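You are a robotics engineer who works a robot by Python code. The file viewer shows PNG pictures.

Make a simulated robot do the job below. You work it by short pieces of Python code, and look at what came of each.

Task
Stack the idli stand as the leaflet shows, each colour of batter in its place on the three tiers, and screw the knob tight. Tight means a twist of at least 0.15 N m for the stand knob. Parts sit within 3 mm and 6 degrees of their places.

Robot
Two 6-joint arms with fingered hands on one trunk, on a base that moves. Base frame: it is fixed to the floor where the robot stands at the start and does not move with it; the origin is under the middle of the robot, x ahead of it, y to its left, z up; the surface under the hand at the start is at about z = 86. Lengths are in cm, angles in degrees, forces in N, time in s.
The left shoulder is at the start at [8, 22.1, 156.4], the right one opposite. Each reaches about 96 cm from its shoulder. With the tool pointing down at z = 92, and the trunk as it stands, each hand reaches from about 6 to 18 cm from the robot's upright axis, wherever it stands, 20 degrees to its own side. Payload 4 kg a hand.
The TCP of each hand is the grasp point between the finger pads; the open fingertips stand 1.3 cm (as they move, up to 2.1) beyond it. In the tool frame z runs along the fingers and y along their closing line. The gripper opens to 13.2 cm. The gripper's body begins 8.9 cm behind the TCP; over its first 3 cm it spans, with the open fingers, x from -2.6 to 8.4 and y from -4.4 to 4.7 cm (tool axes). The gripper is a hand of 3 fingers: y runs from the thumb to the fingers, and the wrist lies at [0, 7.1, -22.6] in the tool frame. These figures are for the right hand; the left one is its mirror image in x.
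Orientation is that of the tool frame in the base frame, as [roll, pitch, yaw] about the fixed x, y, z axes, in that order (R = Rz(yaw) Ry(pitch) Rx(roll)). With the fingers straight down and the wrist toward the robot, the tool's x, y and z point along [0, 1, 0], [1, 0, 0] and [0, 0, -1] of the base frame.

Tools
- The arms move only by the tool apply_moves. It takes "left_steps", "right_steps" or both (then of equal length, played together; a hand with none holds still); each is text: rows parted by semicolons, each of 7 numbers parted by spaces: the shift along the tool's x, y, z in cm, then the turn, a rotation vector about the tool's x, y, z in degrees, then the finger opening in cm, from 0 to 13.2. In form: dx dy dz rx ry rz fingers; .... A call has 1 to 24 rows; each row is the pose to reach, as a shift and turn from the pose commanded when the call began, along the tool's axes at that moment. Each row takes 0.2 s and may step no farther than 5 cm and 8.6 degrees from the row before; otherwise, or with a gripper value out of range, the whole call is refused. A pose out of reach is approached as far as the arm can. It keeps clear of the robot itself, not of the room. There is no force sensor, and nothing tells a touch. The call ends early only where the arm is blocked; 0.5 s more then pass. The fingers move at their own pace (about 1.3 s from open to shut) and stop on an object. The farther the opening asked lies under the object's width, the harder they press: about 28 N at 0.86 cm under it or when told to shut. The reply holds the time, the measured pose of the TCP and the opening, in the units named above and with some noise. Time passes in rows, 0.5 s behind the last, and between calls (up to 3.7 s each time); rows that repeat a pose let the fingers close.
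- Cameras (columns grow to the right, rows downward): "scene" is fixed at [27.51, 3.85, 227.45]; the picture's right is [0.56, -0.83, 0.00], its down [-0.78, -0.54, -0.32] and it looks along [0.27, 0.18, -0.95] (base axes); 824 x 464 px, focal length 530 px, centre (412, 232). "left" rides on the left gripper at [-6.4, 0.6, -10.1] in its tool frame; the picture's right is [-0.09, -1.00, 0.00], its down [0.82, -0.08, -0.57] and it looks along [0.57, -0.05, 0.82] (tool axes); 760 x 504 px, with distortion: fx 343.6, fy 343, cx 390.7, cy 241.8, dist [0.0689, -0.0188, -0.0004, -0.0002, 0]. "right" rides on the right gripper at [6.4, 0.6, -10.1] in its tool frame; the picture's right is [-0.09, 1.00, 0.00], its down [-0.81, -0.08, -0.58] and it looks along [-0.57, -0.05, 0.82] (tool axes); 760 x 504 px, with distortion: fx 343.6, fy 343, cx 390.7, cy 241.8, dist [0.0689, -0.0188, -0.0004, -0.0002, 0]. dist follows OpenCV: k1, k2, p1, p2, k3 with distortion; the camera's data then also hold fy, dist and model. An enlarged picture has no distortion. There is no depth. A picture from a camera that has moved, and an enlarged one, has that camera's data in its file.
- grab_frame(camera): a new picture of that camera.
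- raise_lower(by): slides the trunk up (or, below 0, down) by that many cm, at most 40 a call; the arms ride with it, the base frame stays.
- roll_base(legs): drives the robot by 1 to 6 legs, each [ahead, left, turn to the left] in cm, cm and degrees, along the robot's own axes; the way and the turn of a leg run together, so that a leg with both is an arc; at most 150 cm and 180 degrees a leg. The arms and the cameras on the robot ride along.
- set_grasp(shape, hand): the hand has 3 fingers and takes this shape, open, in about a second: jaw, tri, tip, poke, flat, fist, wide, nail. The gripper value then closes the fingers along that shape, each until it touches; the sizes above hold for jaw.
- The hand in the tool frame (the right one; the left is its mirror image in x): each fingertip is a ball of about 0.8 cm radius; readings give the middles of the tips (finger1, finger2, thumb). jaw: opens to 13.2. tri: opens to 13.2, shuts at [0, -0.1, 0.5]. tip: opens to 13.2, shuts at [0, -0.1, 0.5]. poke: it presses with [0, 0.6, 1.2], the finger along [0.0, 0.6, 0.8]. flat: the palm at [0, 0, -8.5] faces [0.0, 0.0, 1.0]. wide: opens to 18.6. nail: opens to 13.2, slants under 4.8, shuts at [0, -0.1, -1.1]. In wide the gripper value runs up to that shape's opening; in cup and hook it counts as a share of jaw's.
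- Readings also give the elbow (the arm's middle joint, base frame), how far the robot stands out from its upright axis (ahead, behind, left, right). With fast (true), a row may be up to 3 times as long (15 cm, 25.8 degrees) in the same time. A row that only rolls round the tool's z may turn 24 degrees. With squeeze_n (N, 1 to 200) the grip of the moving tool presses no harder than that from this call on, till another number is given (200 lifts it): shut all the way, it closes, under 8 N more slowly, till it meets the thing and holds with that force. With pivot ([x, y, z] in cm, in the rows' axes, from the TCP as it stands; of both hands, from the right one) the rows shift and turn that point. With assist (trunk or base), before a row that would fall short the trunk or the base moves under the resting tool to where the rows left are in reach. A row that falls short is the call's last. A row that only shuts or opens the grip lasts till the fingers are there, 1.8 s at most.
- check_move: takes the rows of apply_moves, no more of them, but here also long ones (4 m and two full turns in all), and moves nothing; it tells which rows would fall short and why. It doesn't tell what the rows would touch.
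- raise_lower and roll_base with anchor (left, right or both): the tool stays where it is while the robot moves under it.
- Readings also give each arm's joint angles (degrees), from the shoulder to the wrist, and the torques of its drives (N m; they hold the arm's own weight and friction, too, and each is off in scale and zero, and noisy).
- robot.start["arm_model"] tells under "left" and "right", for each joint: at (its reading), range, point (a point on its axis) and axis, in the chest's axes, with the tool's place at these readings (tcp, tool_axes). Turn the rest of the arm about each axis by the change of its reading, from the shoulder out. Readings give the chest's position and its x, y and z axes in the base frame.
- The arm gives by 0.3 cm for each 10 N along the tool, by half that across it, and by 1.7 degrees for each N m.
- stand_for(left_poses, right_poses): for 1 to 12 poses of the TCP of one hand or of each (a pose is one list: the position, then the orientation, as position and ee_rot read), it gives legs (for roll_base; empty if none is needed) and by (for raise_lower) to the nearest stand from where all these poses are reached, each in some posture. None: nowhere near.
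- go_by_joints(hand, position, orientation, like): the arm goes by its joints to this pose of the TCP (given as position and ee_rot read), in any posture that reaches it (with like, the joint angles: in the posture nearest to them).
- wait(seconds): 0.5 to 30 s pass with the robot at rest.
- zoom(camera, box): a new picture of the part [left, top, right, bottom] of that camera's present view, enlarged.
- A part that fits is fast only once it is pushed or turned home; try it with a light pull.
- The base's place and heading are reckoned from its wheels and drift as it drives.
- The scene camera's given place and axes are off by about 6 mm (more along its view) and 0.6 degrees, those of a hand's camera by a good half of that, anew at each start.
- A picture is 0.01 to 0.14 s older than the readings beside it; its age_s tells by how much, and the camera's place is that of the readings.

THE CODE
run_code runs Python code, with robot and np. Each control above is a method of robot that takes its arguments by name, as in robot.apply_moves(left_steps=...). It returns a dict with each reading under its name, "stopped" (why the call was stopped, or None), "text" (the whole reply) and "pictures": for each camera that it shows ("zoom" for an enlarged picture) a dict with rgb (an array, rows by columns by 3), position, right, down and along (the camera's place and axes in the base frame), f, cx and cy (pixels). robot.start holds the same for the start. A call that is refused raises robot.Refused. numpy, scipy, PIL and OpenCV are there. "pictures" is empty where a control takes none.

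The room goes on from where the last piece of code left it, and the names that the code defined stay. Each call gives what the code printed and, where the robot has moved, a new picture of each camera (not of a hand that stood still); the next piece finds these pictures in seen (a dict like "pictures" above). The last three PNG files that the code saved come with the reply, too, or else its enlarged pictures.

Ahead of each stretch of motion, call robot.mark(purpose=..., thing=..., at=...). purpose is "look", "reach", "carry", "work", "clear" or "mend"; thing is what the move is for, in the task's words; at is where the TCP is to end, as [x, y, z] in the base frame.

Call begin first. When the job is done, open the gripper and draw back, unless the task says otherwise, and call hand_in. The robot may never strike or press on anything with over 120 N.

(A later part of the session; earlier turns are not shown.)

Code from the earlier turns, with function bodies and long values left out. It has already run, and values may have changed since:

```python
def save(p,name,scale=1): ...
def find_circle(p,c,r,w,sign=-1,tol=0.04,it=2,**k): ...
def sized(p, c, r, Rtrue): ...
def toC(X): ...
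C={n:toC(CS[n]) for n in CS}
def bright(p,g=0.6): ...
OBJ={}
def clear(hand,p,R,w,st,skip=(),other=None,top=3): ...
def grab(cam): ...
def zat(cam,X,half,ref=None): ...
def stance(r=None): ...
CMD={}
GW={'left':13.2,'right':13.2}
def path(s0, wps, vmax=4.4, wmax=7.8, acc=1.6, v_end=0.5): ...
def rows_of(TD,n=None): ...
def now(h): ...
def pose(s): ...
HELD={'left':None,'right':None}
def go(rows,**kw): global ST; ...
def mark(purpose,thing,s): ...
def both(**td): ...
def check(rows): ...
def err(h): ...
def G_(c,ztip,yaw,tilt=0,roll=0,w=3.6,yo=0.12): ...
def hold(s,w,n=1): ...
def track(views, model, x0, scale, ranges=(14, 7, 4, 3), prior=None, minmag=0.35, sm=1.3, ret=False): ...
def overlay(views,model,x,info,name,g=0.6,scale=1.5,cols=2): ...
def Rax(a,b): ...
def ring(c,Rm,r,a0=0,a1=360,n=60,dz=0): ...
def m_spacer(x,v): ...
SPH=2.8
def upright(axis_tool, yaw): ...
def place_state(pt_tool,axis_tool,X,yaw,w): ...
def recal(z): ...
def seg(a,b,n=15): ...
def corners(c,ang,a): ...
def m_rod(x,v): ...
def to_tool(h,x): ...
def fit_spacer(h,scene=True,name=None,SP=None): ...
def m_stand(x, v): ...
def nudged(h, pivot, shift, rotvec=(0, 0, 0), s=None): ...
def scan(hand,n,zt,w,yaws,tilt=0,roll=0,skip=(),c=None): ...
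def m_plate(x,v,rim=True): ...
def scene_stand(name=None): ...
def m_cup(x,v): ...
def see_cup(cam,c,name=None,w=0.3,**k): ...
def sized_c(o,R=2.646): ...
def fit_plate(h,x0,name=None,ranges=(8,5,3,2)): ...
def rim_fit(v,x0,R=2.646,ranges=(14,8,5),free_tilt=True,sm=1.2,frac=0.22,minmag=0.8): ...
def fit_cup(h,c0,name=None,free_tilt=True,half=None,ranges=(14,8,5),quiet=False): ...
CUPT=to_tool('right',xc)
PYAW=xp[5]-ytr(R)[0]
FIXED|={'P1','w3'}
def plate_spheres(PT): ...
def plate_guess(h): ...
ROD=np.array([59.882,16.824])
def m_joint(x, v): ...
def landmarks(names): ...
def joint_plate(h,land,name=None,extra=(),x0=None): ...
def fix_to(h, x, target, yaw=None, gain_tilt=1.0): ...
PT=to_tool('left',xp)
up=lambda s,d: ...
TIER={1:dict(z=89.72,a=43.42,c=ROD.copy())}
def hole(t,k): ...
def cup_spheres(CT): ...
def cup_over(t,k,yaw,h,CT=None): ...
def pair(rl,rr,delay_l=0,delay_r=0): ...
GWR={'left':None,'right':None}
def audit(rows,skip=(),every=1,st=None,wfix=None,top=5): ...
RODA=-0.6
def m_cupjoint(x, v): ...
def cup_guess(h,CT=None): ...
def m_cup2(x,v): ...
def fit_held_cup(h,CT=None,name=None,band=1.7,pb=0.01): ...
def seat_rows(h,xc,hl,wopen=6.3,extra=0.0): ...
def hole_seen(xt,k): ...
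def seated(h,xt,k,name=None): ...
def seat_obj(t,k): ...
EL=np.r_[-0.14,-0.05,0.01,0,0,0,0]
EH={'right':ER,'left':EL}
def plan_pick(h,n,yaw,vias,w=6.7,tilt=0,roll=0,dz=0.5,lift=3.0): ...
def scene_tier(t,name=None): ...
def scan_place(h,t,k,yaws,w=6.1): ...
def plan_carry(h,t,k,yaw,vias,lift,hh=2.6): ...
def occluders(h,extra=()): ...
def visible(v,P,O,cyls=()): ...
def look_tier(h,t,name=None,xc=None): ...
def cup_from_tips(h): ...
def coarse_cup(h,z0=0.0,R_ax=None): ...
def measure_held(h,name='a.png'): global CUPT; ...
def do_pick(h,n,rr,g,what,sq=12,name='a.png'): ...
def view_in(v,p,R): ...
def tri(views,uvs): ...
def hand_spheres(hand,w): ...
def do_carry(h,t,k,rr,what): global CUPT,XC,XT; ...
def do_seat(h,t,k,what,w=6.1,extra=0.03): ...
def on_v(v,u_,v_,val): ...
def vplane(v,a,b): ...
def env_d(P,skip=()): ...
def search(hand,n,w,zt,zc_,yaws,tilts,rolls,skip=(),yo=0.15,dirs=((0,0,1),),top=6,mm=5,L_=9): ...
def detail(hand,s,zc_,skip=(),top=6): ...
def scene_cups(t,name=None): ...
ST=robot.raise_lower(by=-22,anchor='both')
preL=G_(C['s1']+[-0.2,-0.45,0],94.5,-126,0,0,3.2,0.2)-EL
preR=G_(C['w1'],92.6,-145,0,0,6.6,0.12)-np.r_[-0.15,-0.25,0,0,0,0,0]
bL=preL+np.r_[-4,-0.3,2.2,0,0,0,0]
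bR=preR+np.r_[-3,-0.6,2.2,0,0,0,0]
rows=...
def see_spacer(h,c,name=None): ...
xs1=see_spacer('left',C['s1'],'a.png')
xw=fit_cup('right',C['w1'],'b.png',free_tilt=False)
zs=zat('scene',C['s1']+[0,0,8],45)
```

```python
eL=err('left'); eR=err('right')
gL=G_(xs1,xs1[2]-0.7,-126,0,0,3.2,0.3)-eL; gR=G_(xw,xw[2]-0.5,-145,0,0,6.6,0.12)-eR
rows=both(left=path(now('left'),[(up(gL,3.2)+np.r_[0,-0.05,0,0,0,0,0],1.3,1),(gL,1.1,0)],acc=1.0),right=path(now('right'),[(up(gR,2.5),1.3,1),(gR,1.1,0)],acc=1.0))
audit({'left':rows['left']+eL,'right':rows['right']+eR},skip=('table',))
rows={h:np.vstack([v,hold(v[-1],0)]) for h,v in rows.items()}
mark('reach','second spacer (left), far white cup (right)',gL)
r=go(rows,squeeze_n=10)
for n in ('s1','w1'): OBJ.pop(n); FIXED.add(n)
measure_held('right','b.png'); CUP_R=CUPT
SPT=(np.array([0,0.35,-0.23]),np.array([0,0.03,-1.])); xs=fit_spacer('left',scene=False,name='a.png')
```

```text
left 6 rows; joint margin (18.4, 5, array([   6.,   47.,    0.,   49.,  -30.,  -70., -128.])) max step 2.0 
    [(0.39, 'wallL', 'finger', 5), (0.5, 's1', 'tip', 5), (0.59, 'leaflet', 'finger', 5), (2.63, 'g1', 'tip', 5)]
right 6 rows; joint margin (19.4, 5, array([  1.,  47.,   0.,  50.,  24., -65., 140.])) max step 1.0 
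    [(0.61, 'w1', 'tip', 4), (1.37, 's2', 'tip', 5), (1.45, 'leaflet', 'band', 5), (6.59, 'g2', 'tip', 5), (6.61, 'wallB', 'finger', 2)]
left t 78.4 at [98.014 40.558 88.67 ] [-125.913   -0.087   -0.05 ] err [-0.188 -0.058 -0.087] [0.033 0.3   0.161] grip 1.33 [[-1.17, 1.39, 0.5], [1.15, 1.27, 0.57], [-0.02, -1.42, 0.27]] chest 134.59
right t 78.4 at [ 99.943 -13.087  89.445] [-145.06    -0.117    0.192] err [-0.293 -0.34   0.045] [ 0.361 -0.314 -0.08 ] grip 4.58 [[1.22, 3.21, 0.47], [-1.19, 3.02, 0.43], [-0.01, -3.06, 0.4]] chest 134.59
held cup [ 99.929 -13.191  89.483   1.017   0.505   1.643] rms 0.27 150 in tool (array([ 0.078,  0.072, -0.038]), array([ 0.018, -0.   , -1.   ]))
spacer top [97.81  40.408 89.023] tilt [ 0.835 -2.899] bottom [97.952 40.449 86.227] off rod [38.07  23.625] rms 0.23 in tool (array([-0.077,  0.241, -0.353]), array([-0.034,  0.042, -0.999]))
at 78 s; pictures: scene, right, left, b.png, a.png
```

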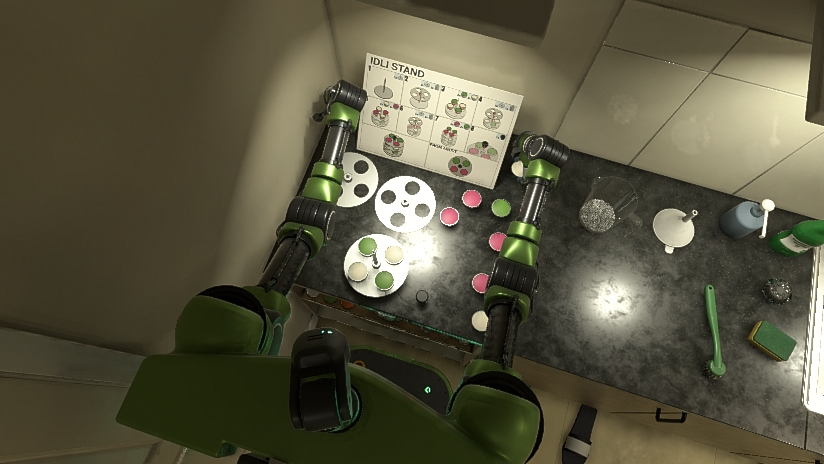

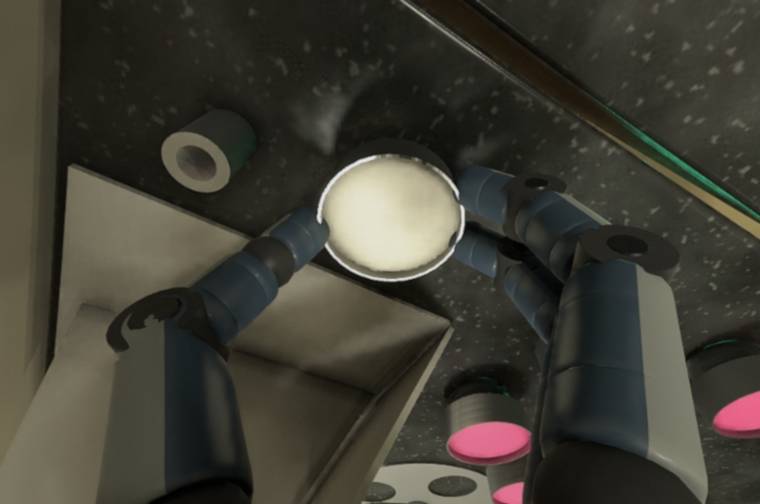

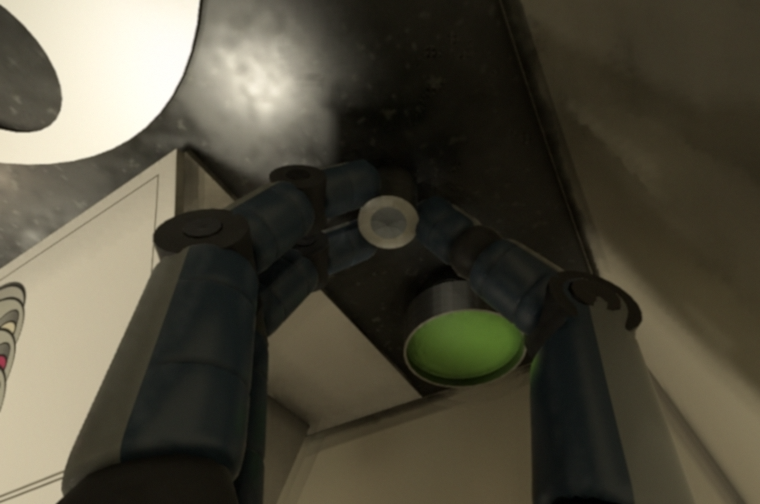

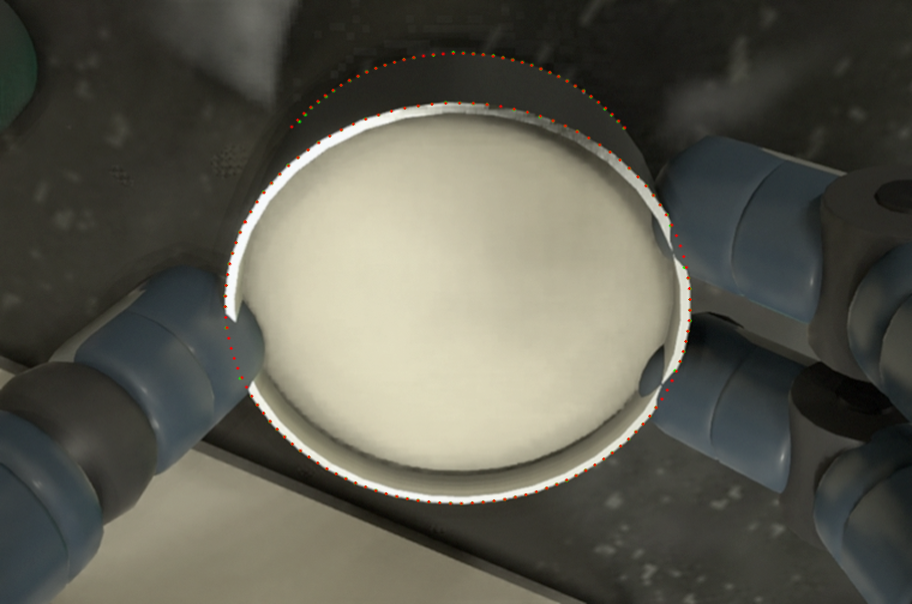

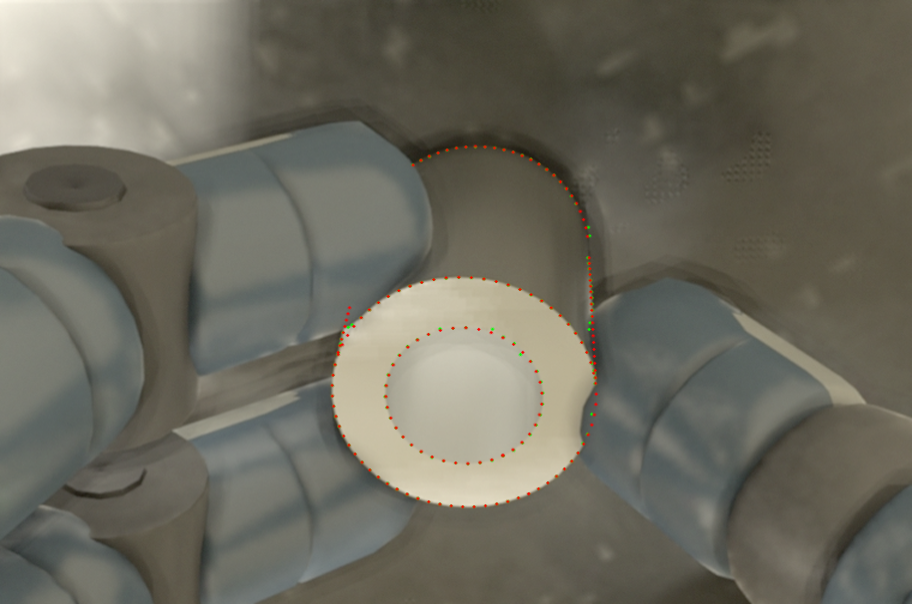

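```python
SPT=to_tool('left',xs); HELD['left']=np.array([[*(SPT[0]-SPT[1]*d),1.1] for d in (0.9,1.9)]); GWR['left']=1.35
def rise_check(by):
    for h in ('left','right'):
        s=now(h)+err(h); worst={}
        for d in np.linspace(0,by,23):
            st=stance()[:3]+(stance()[3]+d,); o,L=clear(h,*pose(up(s,d)),GWR[h] or GW[h],st,('table',))
            for c,k,l in L:
                if k not in worst or c<worst[k][0]: worst[k]=(c,k,l,round(d))
        print(h,sorted(worst.values())[:3])
rise_check(22)
mark('carry','second spacer (left), white cup (right)',up(now('left'),22))
z0=ST['chest position'][2]; ST=robot.raise_lower(by=22); print(ST['stopped'],ST['chest position'],ST['t'])
for h in ('left','right'): CMD[h][2]+=22; print(h,err(h),toC(ST[h+'_position'])-CMD[h][:3],ST[h+'_grip_width'])
xs=fit_spacer('left',scene=False,name='a.png'); SPT=to_tool('left',xs)
```

```text
left [(0.42, 'wallL', 'cam', 0), (0.71, 'leaflet', 'finger', 0), (2.51, 'g1', 'tip', 0)]
right [(1.31, 'leaflet', 'finger', 12), (1.98, 's2', 'tip', 0), (6.79, 'wallB', 'finger', 0)]
None [19.07, 11.88, 156.16] 81.8
left [-0.197 -0.009 -0.059  0.187 -0.304  0.089  0.   ] [-0.092  0.012 -0.026] 1.34
right [-0.141 -0.35  -0.166 -0.062 -0.034  0.274  0.   ] [-0.205 -0.239 -0.211] 4.58
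spacer top [ 97.817  40.466 111.057] tilt [ 1.01  -2.193] bottom [ 97.924  40.515 108.26 ] off rod [38.042 23.691] rms 0.24 in tool (array([-0.07 ,  0.224, -0.36 ]), array([-0.023,  0.033, -0.999]))
at 82 s; pictures: scene, right, left, a.png
```

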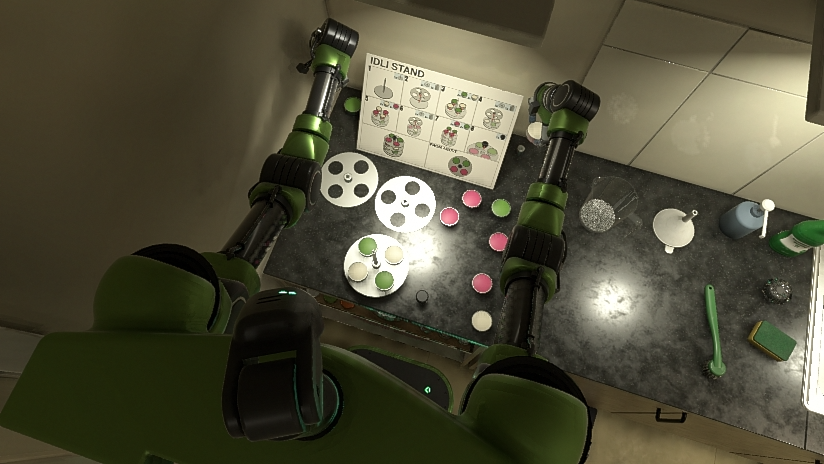

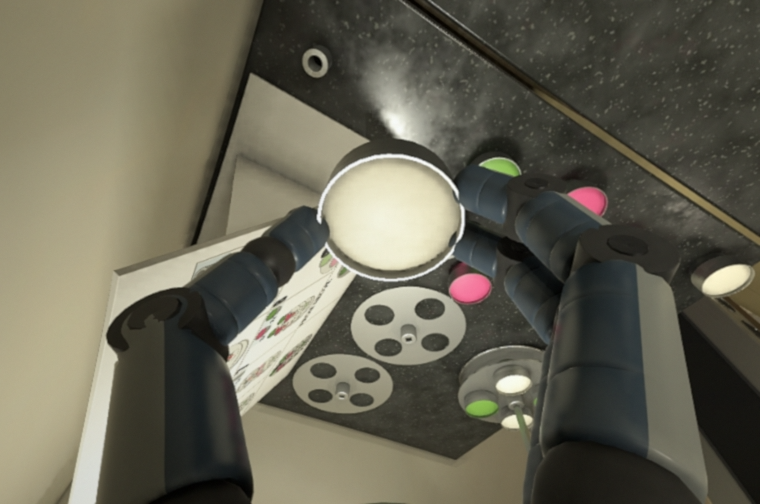

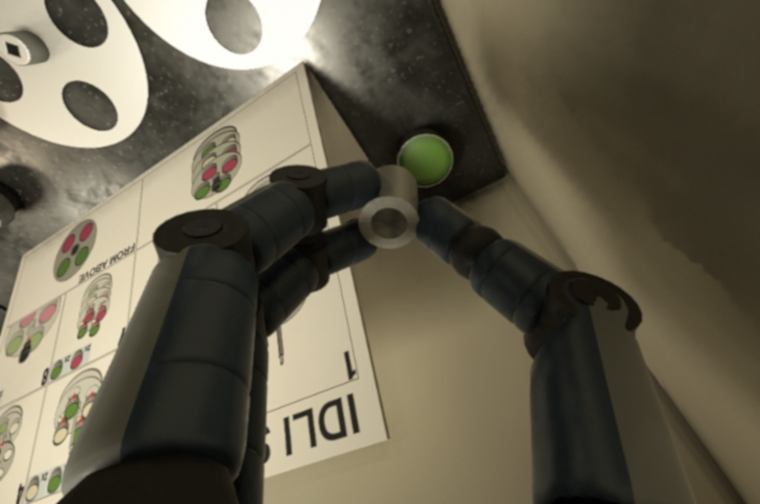

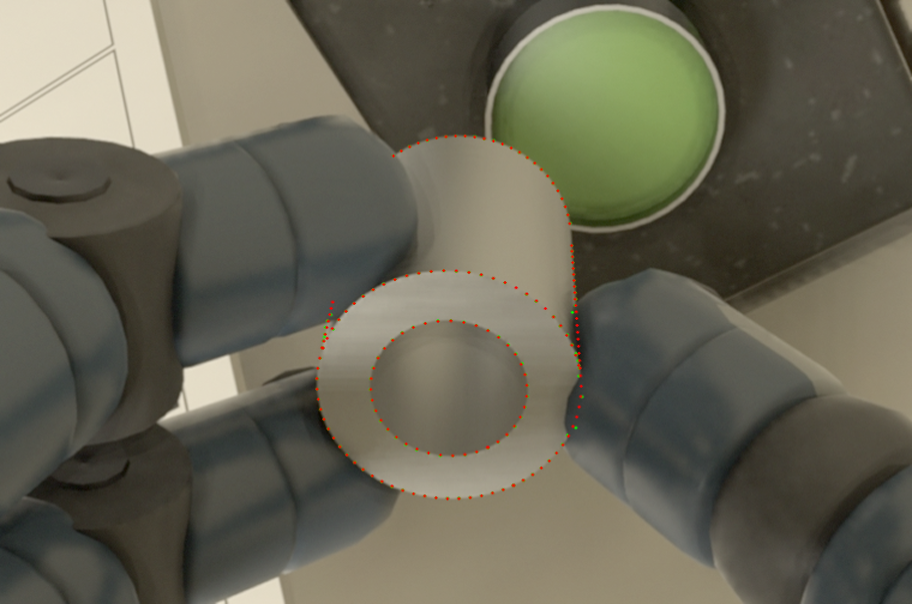

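```python
ELs=np.r_[-0.25,-0.05,0,0,0,0,0]
t1=place_state(SPT[0],SPT[1],[*ROD,102.1+SPH],-135,0)-ELs
aL=now('left')+np.r_[-8,-3,0,-3,0,0,0]
waitR=place_state(CUP_R[0],CUP_R[1],[72,-3,101.5],-105,0)
aR=now('right')+np.r_[-9,0.5,-1,12,0,0,0]
tdL=path(now('left'),[(aL,3.5,4),(up(t1,3.4),4.4,1.6),(t1,0.9,0)],acc=1.3,v_end=0.4); tdR=path(now('right'),[(aR,3.0,4),(waitR,3.6,0)],acc=1.2)
rows=both(left=tdL,right=tdR); print(rows['left'][-6:])
audit(rows,skip=('table',)); check(rows)
```

```text
[[  65.955   20.869  108.463 -133.883   -1.032   -1.536    0.   ]
 [  62.718   18.633  108.157 -134.525   -1.194   -1.755    0.   ]
 [  60.635   17.194  107.536 -134.939   -1.297   -1.895    0.   ]
 [  60.325   16.98   106.233 -135.      -1.313   -1.916    0.   ]
 [  60.325   16.98   105.334 -135.      -1.313   -1.916    0.   ]
 [  60.325   16.98   104.531 -135.      -1.313   -1.916    0.   ]]
left 15 rows; joint margin (11.3, 11, array([ -31.,   -7.,    0.,  124.,  -38., -104., -119.])) max step 11.0 
    [(-1.11, 'rod', 'held', 14), (0.77, 'wallL', 'cam', 0), (7.65, 'leaflet', 'tip', 0), (10.19, 'tier1', 'held', 14), (10.73, 'c1A', 'held', 14)]
right 15 rows; joint margin (22.0, 0, array([  1.,  46.,   0.,  52.,  24., -67., 140.])) max step 7.0 
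    [(4.11, 'leaflet', 'finger', 0), (7.38, 'wallB', 'finger', 0), (9.9, 'p4', 'held', 14), (10.83, 'p2', 'held', 13), (11.46, 'p3', 'held', 14)]
every row is in reach
left fingertips at the last pose, as now bent (base frame): [[51.1, 32.6, 104.1], [53.2, 31.6, 104.1], [53.5, 34.5, 104.2]]
right fingertips at the last pose, as now bent (base frame): [[70.8, 14.2, 100.9], [68.4, 14.3, 100.9], [69.5, 20.4, 101.0]]
at 82 s; pictures: scene
```

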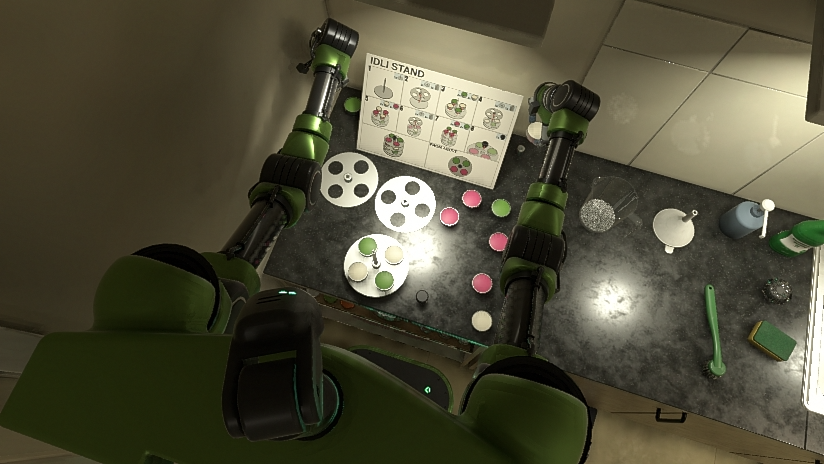

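```python
tdL=path(now('left'),[(aL,3.5,4),(up(t1,3.3),4.4,0)],acc=1.3,v_end=0.4)
rl=rows_of(tdL); rl=np.vstack([rl,[up(t1,d) for d in (2.9,2.35,1.7,1.05,0.45,0)]])
rows={'left':rl,'right':rows_of(tdR,len(rl))}
mark('carry','second spacer',t1)
r=go(rows)
def m_spj(x,v):
    d=x[6:9] if v['cam']!='scene' else np.zeros(3)
    out=[] if v.get('nopart') else [(P-d,s,w) for P,s,w in m_spacer(x,v)]
    for P,w in v.get('land',[]): out.append((P-d,0,w))
    return out
def tier_land(h,t,v,extra_cyl=()):
    O=occluders(h); xt=TIER[t]['x']; L=[]; ax=Rax(xt[3],xt[4])
    cyls=[(hole(t,k),2.65,TIER[t]['z'],TIER[t]['z']+1.7) for k in 'ABCD']+list(extra_cyl)
    P=ring(xt[:3],ax,8.69,n=200); L.append((P,visible(v,P,O,cyls)))
    return L
def rod_land(v,lo,hi,t=None):
    c=np.array([*ROD,0]); up_=np.array([0,0,1.]); K=corners(c,RODA,0.387); d=c-v['position']; lat=np.array([-d[1],d[0],0]); s=[(k-c)@lat for k in K]
    return [(seg(K[i]+up_*lo,K[i]+up_*hi,30),1) for i in (int(np.argmin(s)),int(np.argmax(s)))]
def joint_spacer(h,t,land,name=None,scene=True):
    x0=fit_spacer(h,scene=False); ref=grab(h); V=[zat(h,x0[:3]-[0,0,1.6],70,ref)]
    z=zat(h,[*ROD,TIER[t]['z']],140,ref); z['nopart']=1; z['land']=tier_land(h,t,z,[(x0[:3],1.1,x0[2]-2.8,x0[2])]); V.append(z)
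    z=zat(h,[*ROD,97],42,ref); z['nopart']=1; z['land']=rod_land(z,TIER[t]['z']+2.5,x0[2]-SPH-2.8); V.append(z)
    for names,half in land:
        z=zat(h,np.mean([C[n] for n in names],0),half,ref); z['nopart']=1; z['land']=landmarks(names); V.append(z)
    if scene: V.append(zat('scene',x0[:3],39))
    x,info=track(V,m_spj,np.r_[x0,0,0,0],[.1,.1,.1,1,1,.1,.1,.1,.1],ranges=(12,7,4,3,2),prior=[9,9,9,99,99,.02,.1,.1,.1],minmag=0.4,sm=1.2)
    if name: overlay(V,m_spj,x,info,name,scale=0.9,g=0.8,cols=3)
    bot=x[:3]-SPH*Rax(x[3],x[4])[:,2]; print('joint',x,'rms',round(info['rms'],2),'bottom',bot,'off rod',bot[:2]-ROD,'sd',info['sd'][:3]); return x
xj=joint_spacer('left',1,[(['P2'],110),(['p2','g2','p1'],62)],'a.png',scene=False)
```

```text
left t 86.9 at [ 60.134  17.019 104.699] [-134.61    -1.44    -1.782] err [-0.192  0.039  0.168] [ 0.184 -0.004  0.387] grip 1.39 [[-1.17, 1.39, 0.5], [1.19, 1.29, 0.43], [-0.02, -1.42, 0.27]] chest 156.29
right t 86.9 at [ 71.695  -2.961 101.367] [-105.168    0.933   -0.007] err [-0.249 -0.05  -0.094] [-0.011  0.078 -0.169] grip 4.58 [[1.22, 3.21, 0.47], [-1.19, 3.02, 0.43], [-0.01, -3.06, 0.4]] chest 156.29
spacer top [ 59.991  16.908 105.075] tilt [0.119 1.341] bottom [ 59.925  16.914 102.275] off rod [0.043 0.09 ] rms 0.13 in tool (array([-0.033,  0.191, -0.369]), array([-0.007,  0.016, -1.   ]))
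joint [ 59.854  16.895 105.077   0.118   1.333   2.809  -0.138  -0.014   0.002] rms 0.45 bottom [ 59.788  16.901 102.278] off rod [-0.094  0.077] sd [0.007 0.007 0.015]
at 87 s; pictures: scene, right, left
```

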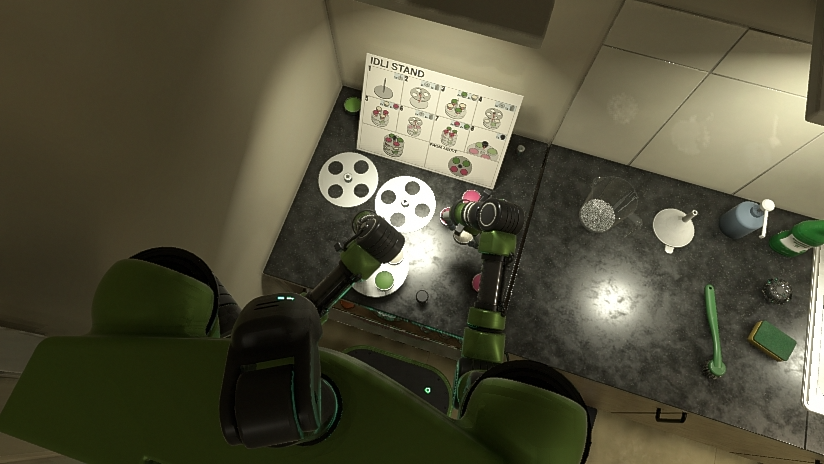

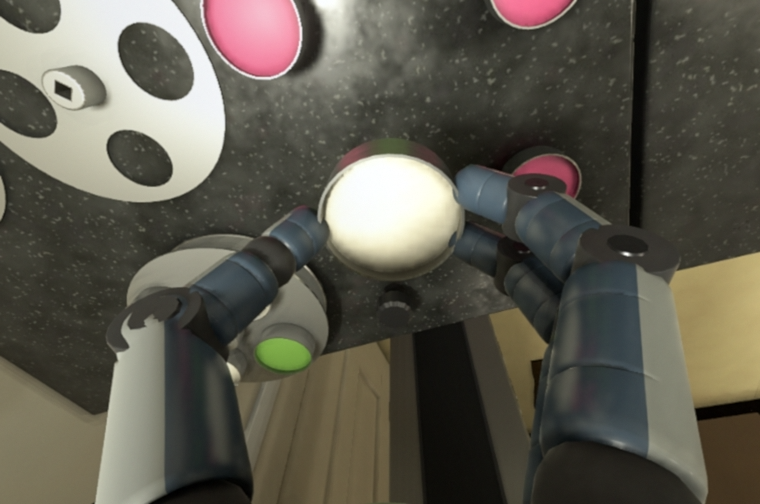

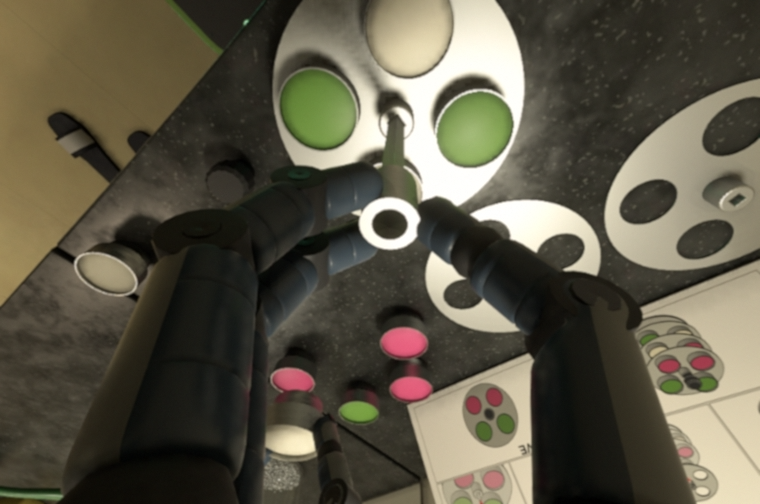

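```python
import inspect
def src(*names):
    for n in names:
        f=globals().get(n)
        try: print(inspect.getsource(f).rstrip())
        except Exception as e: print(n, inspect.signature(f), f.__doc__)
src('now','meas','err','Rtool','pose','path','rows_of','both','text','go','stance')
```

```text
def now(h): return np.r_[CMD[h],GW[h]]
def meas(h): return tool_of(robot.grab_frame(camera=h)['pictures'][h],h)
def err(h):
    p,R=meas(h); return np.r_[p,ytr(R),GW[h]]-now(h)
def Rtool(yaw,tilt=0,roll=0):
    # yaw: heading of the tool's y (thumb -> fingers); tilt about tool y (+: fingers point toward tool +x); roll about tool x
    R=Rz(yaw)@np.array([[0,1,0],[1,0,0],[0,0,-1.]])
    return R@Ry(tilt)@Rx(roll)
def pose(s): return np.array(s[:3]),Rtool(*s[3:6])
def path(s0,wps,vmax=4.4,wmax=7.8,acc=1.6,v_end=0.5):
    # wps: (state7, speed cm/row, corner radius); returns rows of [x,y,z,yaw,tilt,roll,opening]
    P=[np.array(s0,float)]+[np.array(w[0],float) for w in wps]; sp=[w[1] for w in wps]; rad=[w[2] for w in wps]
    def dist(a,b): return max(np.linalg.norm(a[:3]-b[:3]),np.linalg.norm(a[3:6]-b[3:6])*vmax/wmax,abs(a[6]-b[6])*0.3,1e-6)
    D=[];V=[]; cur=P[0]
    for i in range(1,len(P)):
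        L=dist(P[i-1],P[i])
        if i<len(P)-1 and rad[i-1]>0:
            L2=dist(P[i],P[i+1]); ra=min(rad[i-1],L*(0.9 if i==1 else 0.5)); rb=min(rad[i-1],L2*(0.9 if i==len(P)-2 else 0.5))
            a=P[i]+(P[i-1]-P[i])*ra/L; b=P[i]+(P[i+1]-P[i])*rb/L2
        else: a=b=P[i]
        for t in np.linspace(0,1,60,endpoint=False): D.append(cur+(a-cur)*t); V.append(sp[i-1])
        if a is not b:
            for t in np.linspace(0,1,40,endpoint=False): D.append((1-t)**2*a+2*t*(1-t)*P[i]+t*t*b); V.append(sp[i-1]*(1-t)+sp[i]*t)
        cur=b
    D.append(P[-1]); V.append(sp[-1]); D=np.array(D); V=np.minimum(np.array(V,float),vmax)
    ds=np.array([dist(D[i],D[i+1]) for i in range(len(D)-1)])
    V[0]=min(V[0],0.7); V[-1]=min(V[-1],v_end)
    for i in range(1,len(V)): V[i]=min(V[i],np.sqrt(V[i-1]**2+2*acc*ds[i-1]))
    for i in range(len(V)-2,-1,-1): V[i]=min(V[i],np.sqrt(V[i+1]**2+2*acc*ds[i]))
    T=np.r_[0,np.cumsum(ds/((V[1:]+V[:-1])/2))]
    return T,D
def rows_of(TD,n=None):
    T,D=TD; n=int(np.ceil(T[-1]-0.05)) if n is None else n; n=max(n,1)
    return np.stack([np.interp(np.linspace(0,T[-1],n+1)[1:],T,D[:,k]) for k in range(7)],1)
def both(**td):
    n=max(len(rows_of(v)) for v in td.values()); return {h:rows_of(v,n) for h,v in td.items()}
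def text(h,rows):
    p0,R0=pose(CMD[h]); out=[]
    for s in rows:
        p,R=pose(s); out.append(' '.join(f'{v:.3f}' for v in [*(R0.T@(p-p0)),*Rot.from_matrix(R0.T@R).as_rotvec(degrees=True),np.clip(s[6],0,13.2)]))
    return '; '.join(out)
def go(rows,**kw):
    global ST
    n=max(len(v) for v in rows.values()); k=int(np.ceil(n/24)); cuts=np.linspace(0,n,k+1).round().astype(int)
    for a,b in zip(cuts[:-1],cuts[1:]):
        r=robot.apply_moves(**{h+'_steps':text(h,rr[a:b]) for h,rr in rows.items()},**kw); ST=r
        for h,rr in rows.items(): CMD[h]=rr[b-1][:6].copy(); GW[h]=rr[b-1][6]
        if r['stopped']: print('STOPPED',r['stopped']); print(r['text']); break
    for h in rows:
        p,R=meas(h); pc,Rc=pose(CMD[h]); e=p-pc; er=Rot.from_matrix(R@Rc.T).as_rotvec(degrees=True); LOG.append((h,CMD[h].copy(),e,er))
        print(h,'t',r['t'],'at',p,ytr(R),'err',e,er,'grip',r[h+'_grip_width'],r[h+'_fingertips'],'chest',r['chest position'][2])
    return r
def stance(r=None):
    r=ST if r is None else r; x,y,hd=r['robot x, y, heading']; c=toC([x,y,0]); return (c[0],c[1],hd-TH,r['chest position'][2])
at 87 s; pictures: none, as the robot has not moved
```

```python
bot=xj[:3]-SPH*Rax(xj[3],xj[4])[:,2]; print(bot, err('left'))
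s1_=nudged('left',bot-err('left')[:3],[0.094,-0.077,-0.25],[-0.1,-1.3,0])
s2_=up(s1_,-1.9)
rr=rows_of(path(now('left'),[(s1_,0.5,0),(s2_,0.45,0)],v_end=0.3)); print(rr)
mark('carry','spacer',s2_); r=go({'left':rr})
x=fit_spacer('left',scene=False,name='a.png')
```

```text
[ 59.788  16.901 102.278] [-0.192  0.039  0.168  0.39  -0.127  0.134  0.   ]
[[  60.351   16.933  104.374 -134.992   -0.672   -1.367    0.   ]
 [  60.364   16.907  104.094 -134.988   -0.323   -1.068    0.   ]
 [  60.364   16.907  103.666 -134.988   -0.323   -1.068    0.   ]
 [  60.364   16.907  103.237 -134.988   -0.323   -1.068    0.   ]
 [  60.364   16.907  102.809 -134.988   -0.323   -1.068    0.   ]
 [  60.364   16.907  102.388 -134.988   -0.323   -1.068    0.   ]]
left t 88.7 at [ 60.099  16.846 102.483] [-134.697   -0.515   -1.135] err [-0.266 -0.061  0.095] [0.088 0.183 0.292] grip 1.39 [[-1.22, 1.23, 0.43], [1.19, 1.29, 0.43], [0.01, -1.54, 0.29]] chest 156.29
spacer top [ 59.962  16.75  102.866] tilt [ 0.518 -0.181] bottom [ 59.971  16.775 100.066] off rod [ 0.089 -0.049] rms 0.16 in tool (array([-0.032,  0.172, -0.379]), array([-0.005,  0.028, -1.   ]))
at 89 s; pictures: scene, left, a.png
```

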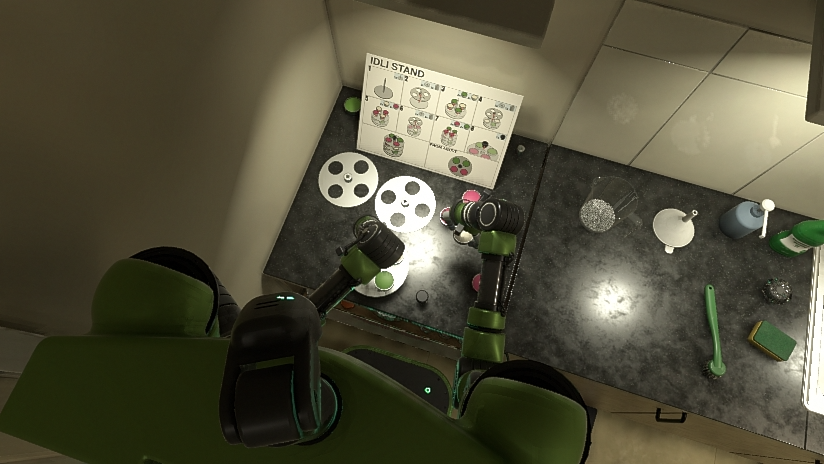

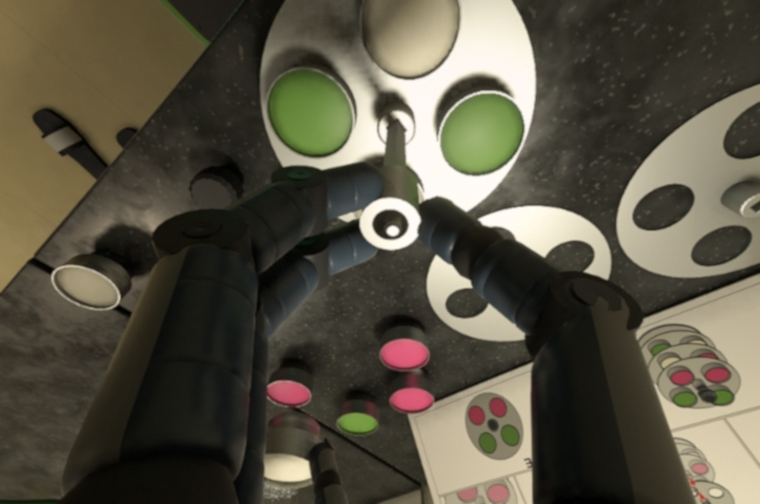

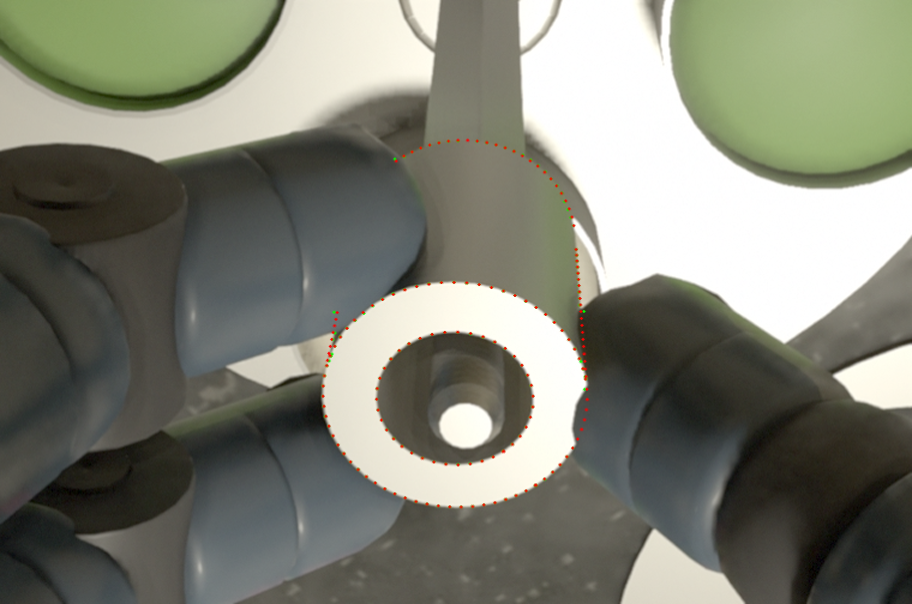

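```python
s0=now('left'); low=s0.copy(); low[2]=94.92; low[0]-=0.03
print(low)
r1=rows_of(path(s0,[(low,1.8,0)]))
r1=np.vstack([r1,hold(low,4.2)])
audit({'left':r1},skip=('table',),top=8)
lo=low.copy(); lo[6]=4.2
gP=G_(C['P2'],87.75,-115,0,0,4.2,0.27)-np.r_[EL[:3],0,0,0,0] if len(EL)==3 else G_(C['P2'],87.75,-115,0,0,4.2,0.27)-EL
print(gP,EL,EH)
HS=HELD['left']; HELD['left']=None; G0=GWR['left']; GWR['left']=None
OBJ['sp2']=[(np.array([*ROD,0]),1.05,91.68,94.5)]
for via in ([61.5,16.2,104.6,-133,0,0,4.2],[62.8,14.8,101,-133,0,0,4.2]):
    wps=[(np.array(via,float),3.5,3),(up(gP,7),4.4,4),(gP,1.6,0)]
    r2=rows_of(path(lo,wps)); audit({'left':r2},skip=('table',),top=8)
HELD['left']=HS; GWR['left']=G0; OBJ.pop('sp2')
```

```text
[  60.334   16.907   94.92  -134.988   -0.323   -1.068    0.   ]
left 6 rows; joint margin (21.0, 0, array([ -32.,  -11.,    0.,  116.,  -38.,  -94., -110.])) max step 3.0 
    [(-1.38, 'rod', 'held', 4), (0.58, 'tier1', 'held', 4), (2.01, 'c1B', 'held', 4), (2.04, 'c1A', 'held', 4), (2.3, 'c1C', 'tip', 5), (2.39, 'c1D', 'held', 4), (2.78, 'sp1', 'held', 4), (5.58, 'base', 'held', 4)]
[  82.845   33.883   88.21  -115.       0.       0.       4.2  ] [-0.14 -0.05  0.01  0.    0.    0.    0.  ] {'right': array([-0.15, -0.22, -0.05,  0.  ,  0.  ,  0.  ,  0.  ]), 'left': array([-0.14, -0.05,  0.01,  0.  ,  0.  ,  0.  ,  0.  ])}
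left 14 rows; joint margin (18.3, 2, array([ -32.,   -9.,    0.,  116.,  -39.,  -97., -110.])) max step 10.0 
    [(0.08, 'rod', 'tip', 3), (0.51, 'P2', 'tip', 13), (1.29, 'sp2', 'tip', 0), (3.59, 'c1A', 'tip', 0), (3.62, 'tier1', 'tip', 0), (5.91, 'P3', 'tip', 13), (6.56, 'wallL', 'finger', 11), (6.98, 'leaflet', 'tip', 13)]
left 13 rows; joint margin (21.5, 2, array([ -30.,   -5.,    0.,  109.,  -39.,  -93., -108.])) max step 9.0 
    [(0.51, 'P2', 'tip', 12), (1.09, 'rod', 'tip', 0), (1.1, 'sp2', 'tip', 0), (3.42, 'c1A', 'tip', 0), (3.43, 'tier1', 'tip', 0), (5.91, 'P3', 'tip', 12), (6.56, 'wallL', 'finger', 10), (6.98, 'leaflet', 'tip', 12)]
at 89 s; pictures: none, as the robot has not moved
```

```python
mark('carry','spacer',low); r=go({'left':r1}); assert r['stopped'] is None
HELD['left']=None; GWR['left']=None; OBJ['sp2']=[(np.array([*ROD,0]),1.05,91.68,94.5)]
v=zat('left',[*ROD,94],110); save(bright(v,0.9),'a.png') if False else None
m=lambda x,v:m_spacer(np.r_[x,0,0,2.8],v)
x,info=track([v],m,[*ROD,94.5],[.1,.1,.1],ranges=(12,6,3,2),minmag=0.2,prior=[1,1,1]); overlay([v],m,x,info,'a.png',scale=1.0); print(x,info['rms'])
```

```text
left t 91.6 at [59.925 16.965 95.074] [-134.74    -0.504   -1.138] err [-0.41   0.057  0.154] [0.078 0.178 0.249] grip 4.23 [[-1.25, 2.92, 0.51], [1.27, 2.88, 0.49], [0.01, -2.99, 0.41]] chest 156.29
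[59.98  16.988 94.478] 0.35626145719226227
at 92 s; pictures: scene, left, a.png
```

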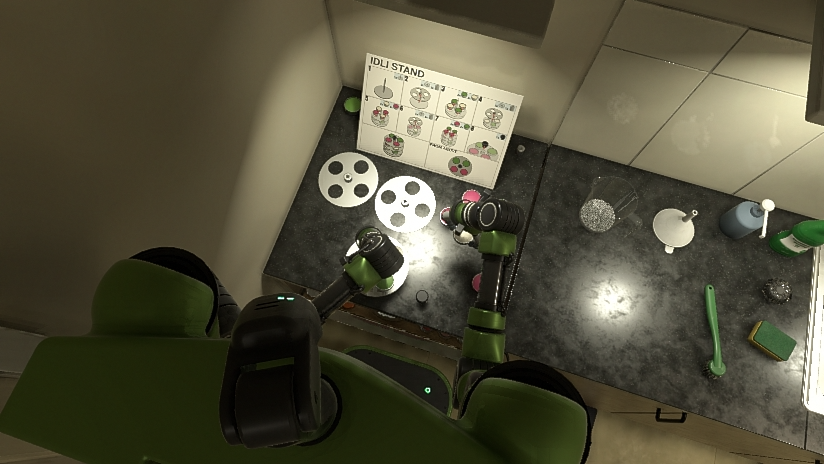

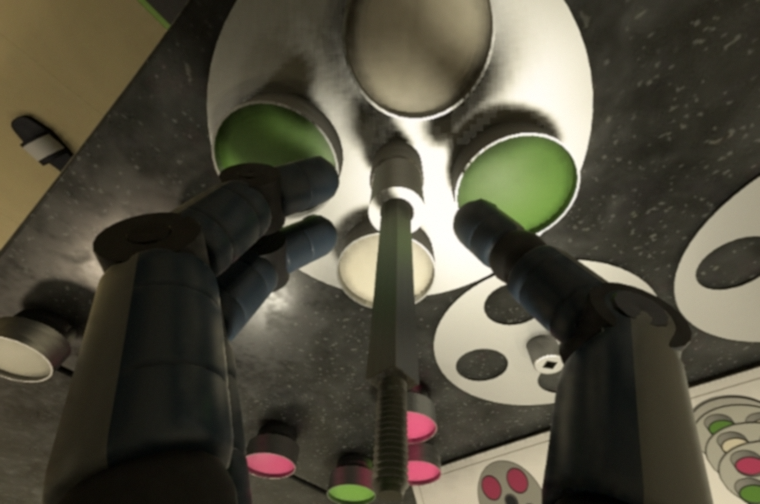

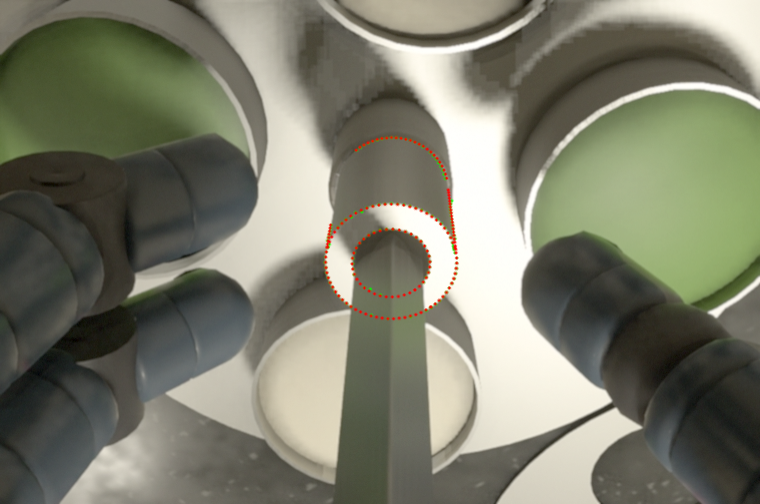

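```python
wps=[(np.array([62.8,14.8,101,-133,0,0,4.2]),3.5,3),(up(gP,7),4.4,4),(gP,1.6,0)]
r2=rows_of(path(now('left'),wps)); r2=np.vstack([r2,hold(gP,0)])
mark('reach','plate',gP); r=go({'left':r2},squeeze_n=20); assert r['stopped'] is None
xp=fit_plate('left',[*C['P2'],0,0,64.9],'a.png'); print(to_tool('left',xp), PT, PYAW)
```

```text
left t 96.4 at [82.548 33.87  88.108] [-114.931   -0.091   -0.157] err [-0.297 -0.013 -0.102] [-0.104  0.148  0.069] grip 1.68 [[-1.19, 1.51, 0.47], [1.16, 1.79, 0.5], [0.02, -1.38, 0.29]] chest 156.25
plate [82.594 33.461 86.47   0.023  0.044 64.883] rms 0.48 298
(array([0.216, 0.347, 1.638]), array([-0.001,  0.003, -1.   ])) (array([-0.012,  0.222,  1.8  ]), array([ 0.005,  0.049, -0.999])) 180.13514232305673
at 96 s; pictures: scene, left, a.png
```

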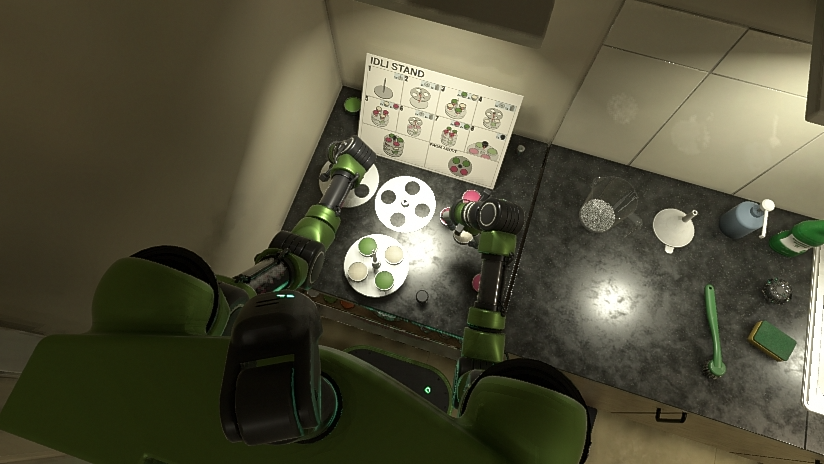

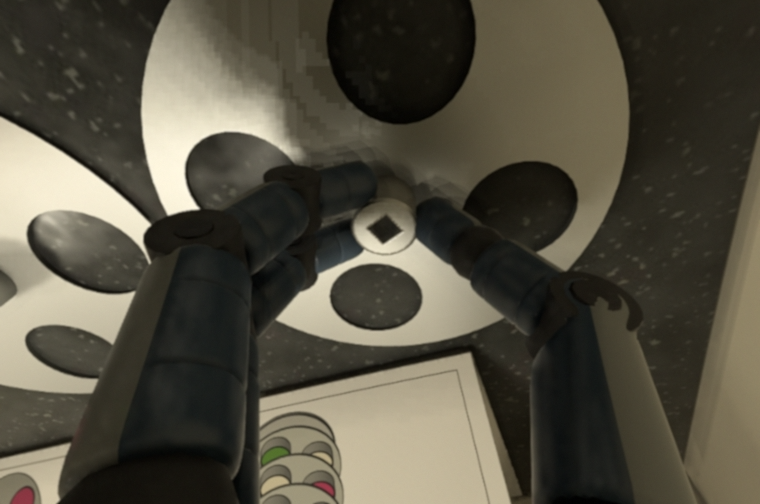

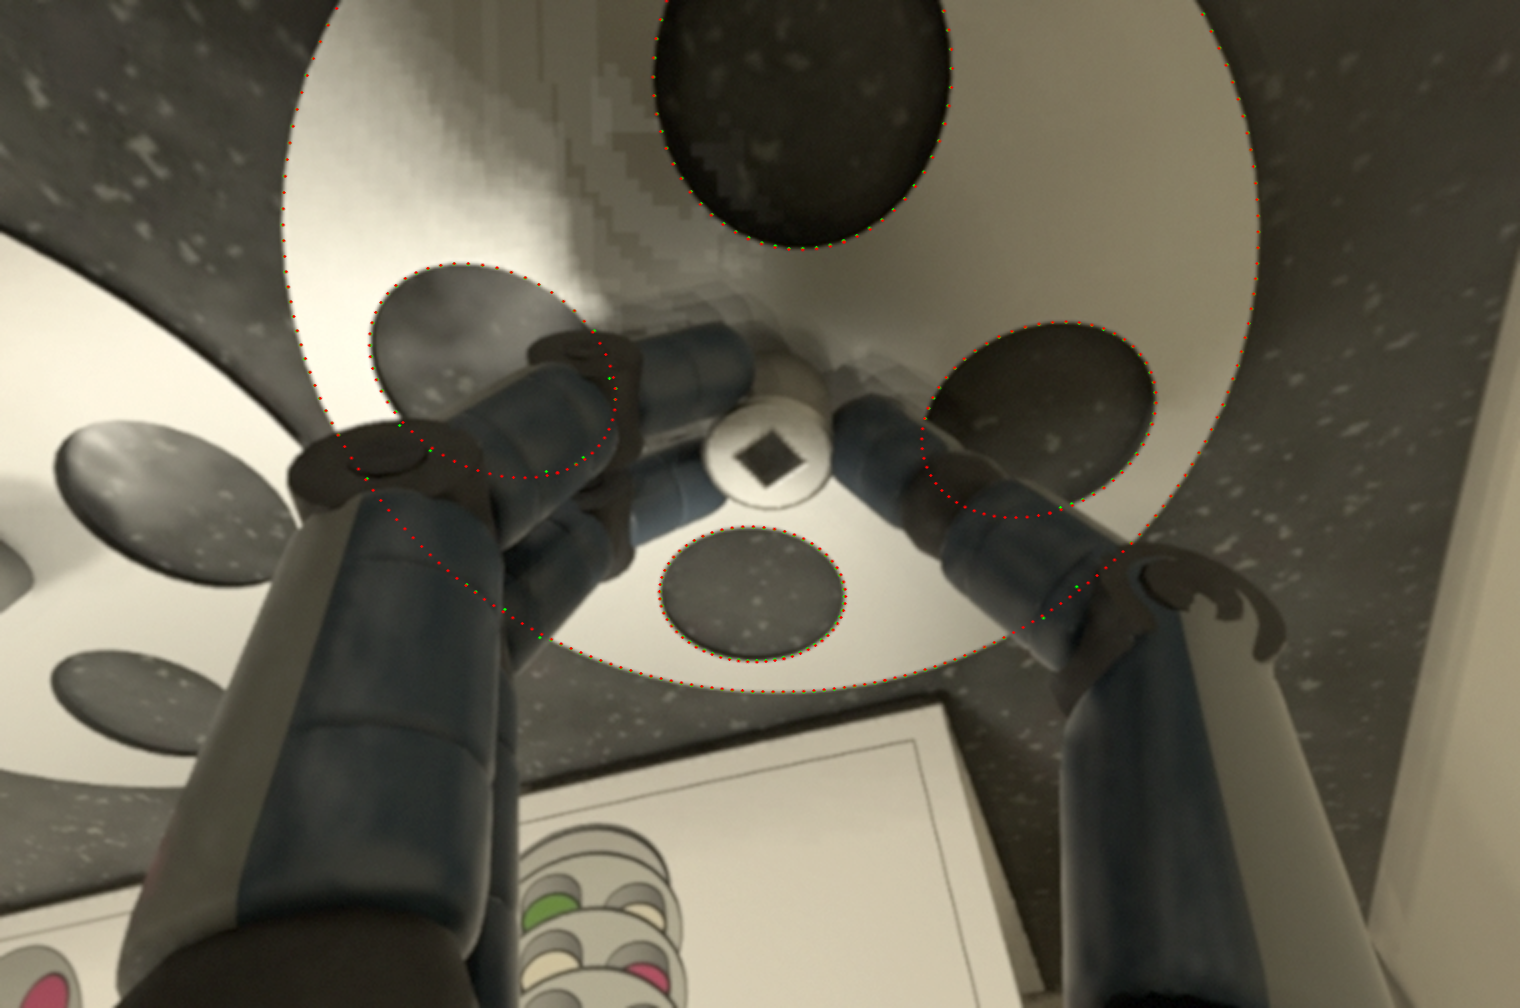

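```python
PT=to_tool('left',xp); PT=(np.array([0.1,0.27,1.68]),np.array([0.0,0.02,-1.0])); PYAW=xp[5]-(-114.93)
OBJ.pop('P2'); FIXED.add('P2'); HELD['left']=plate_spheres(PT); GWR['left']=1.68
yw=45+RODA-PYAW; print(yw)
hov=place_state(PT[0],PT[1],[*ROD,104.75],yw,0)-ELs if len(ELs)==7 else None
print(hov)
s0=now('left')
mid=hov.copy(); mid[:3]=[74,27.5,106.5]; mid[3]=-124
wps=[(up(s0,5)+[-0.8,-0.5,0,0,0,0,0],2.5,3),(mid,4.0,6),(up(hov,1.2),3.5,2.5),(hov,1.2,0)]
rr=rows_of(path(s0,wps,acc=1.2)); audit({'left':rr},skip=('table',),top=8); print(rr[:,:4])
```

```text
-135.41301554230438
[  60.278   17.158  106.424 -135.413   -0.      -1.146    0.   ]
left 13 rows; joint margin (13.4, 11, array([ -31.,   -8.,    0.,  124.,  -38., -102., -118.])) max step 10.0 
    [(1.27, 'leaflet', 'held', 0), (1.34, 'P3', 'held', 0), (1.86, 'rod', 'held', 12), (4.25, 'wallL', 'held', 0), (8.72, 'c1A', 'held', 3), (9.09, 'tier1', 'held', 3), (10.07, 'sp2', 'held', 12), (11.51, 'base', 'held', 2)]
[[  82.65    33.762   89.428 -115.   ]
 [  82.218   33.481   91.711 -115.103]
 [  81.157   32.731   94.583 -116.017]
 [  79.344   31.408   97.672 -118.022]
 [  77.469   30.037  100.769 -120.119]
 [  75.467   28.567  103.678 -122.286]
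 [  73.022   26.751  105.717 -124.655]
 [  70.335   24.737  106.735 -127.036]
 [  67.631   22.7    107.022 -129.297]
 [  64.931   20.665  107.243 -131.543]
 [  62.384   18.746  107.452 -133.661]
 [  60.675   17.457  107.26  -135.083]
 [  60.278   17.158  106.424 -135.413]]
at 96 s; pictures: none, as the robot has not moved
```

```python
mark('carry','plate',hov); r=go({'left':rr}); assert r['stopped'] is None
xp=joint_plate('left',[(['P3'],110),(['p2','g2','p1'],62)],'a.png'); print(to_tool('left',xp))
```

```text
left t 99.4 at [ 60.103  17.107 106.523] [-135.301   -0.151   -1.116] err [-0.175 -0.051  0.099] [0.128 0.085 0.112] grip 1.65 [[-1.17, 1.29, 0.44], [1.16, 1.79, 0.5], [0.05, -1.35, 0.28]] chest 156.18
plate [ 60.069  16.678 104.903   2.093  -0.144  44.284] rms 0.32 282
joint [ 59.99   16.679 104.899   2.141  -0.182  44.262  -0.077   0.004  -0.006] rms 0.33 716 off rod [ 0.108 -0.145] sd [0.007 0.006 0.01 ]
(array([0.23 , 0.35 , 1.631]), array([ 0.022,  0.048, -0.999]))
at 99 s; pictures: scene, left, a.png
```

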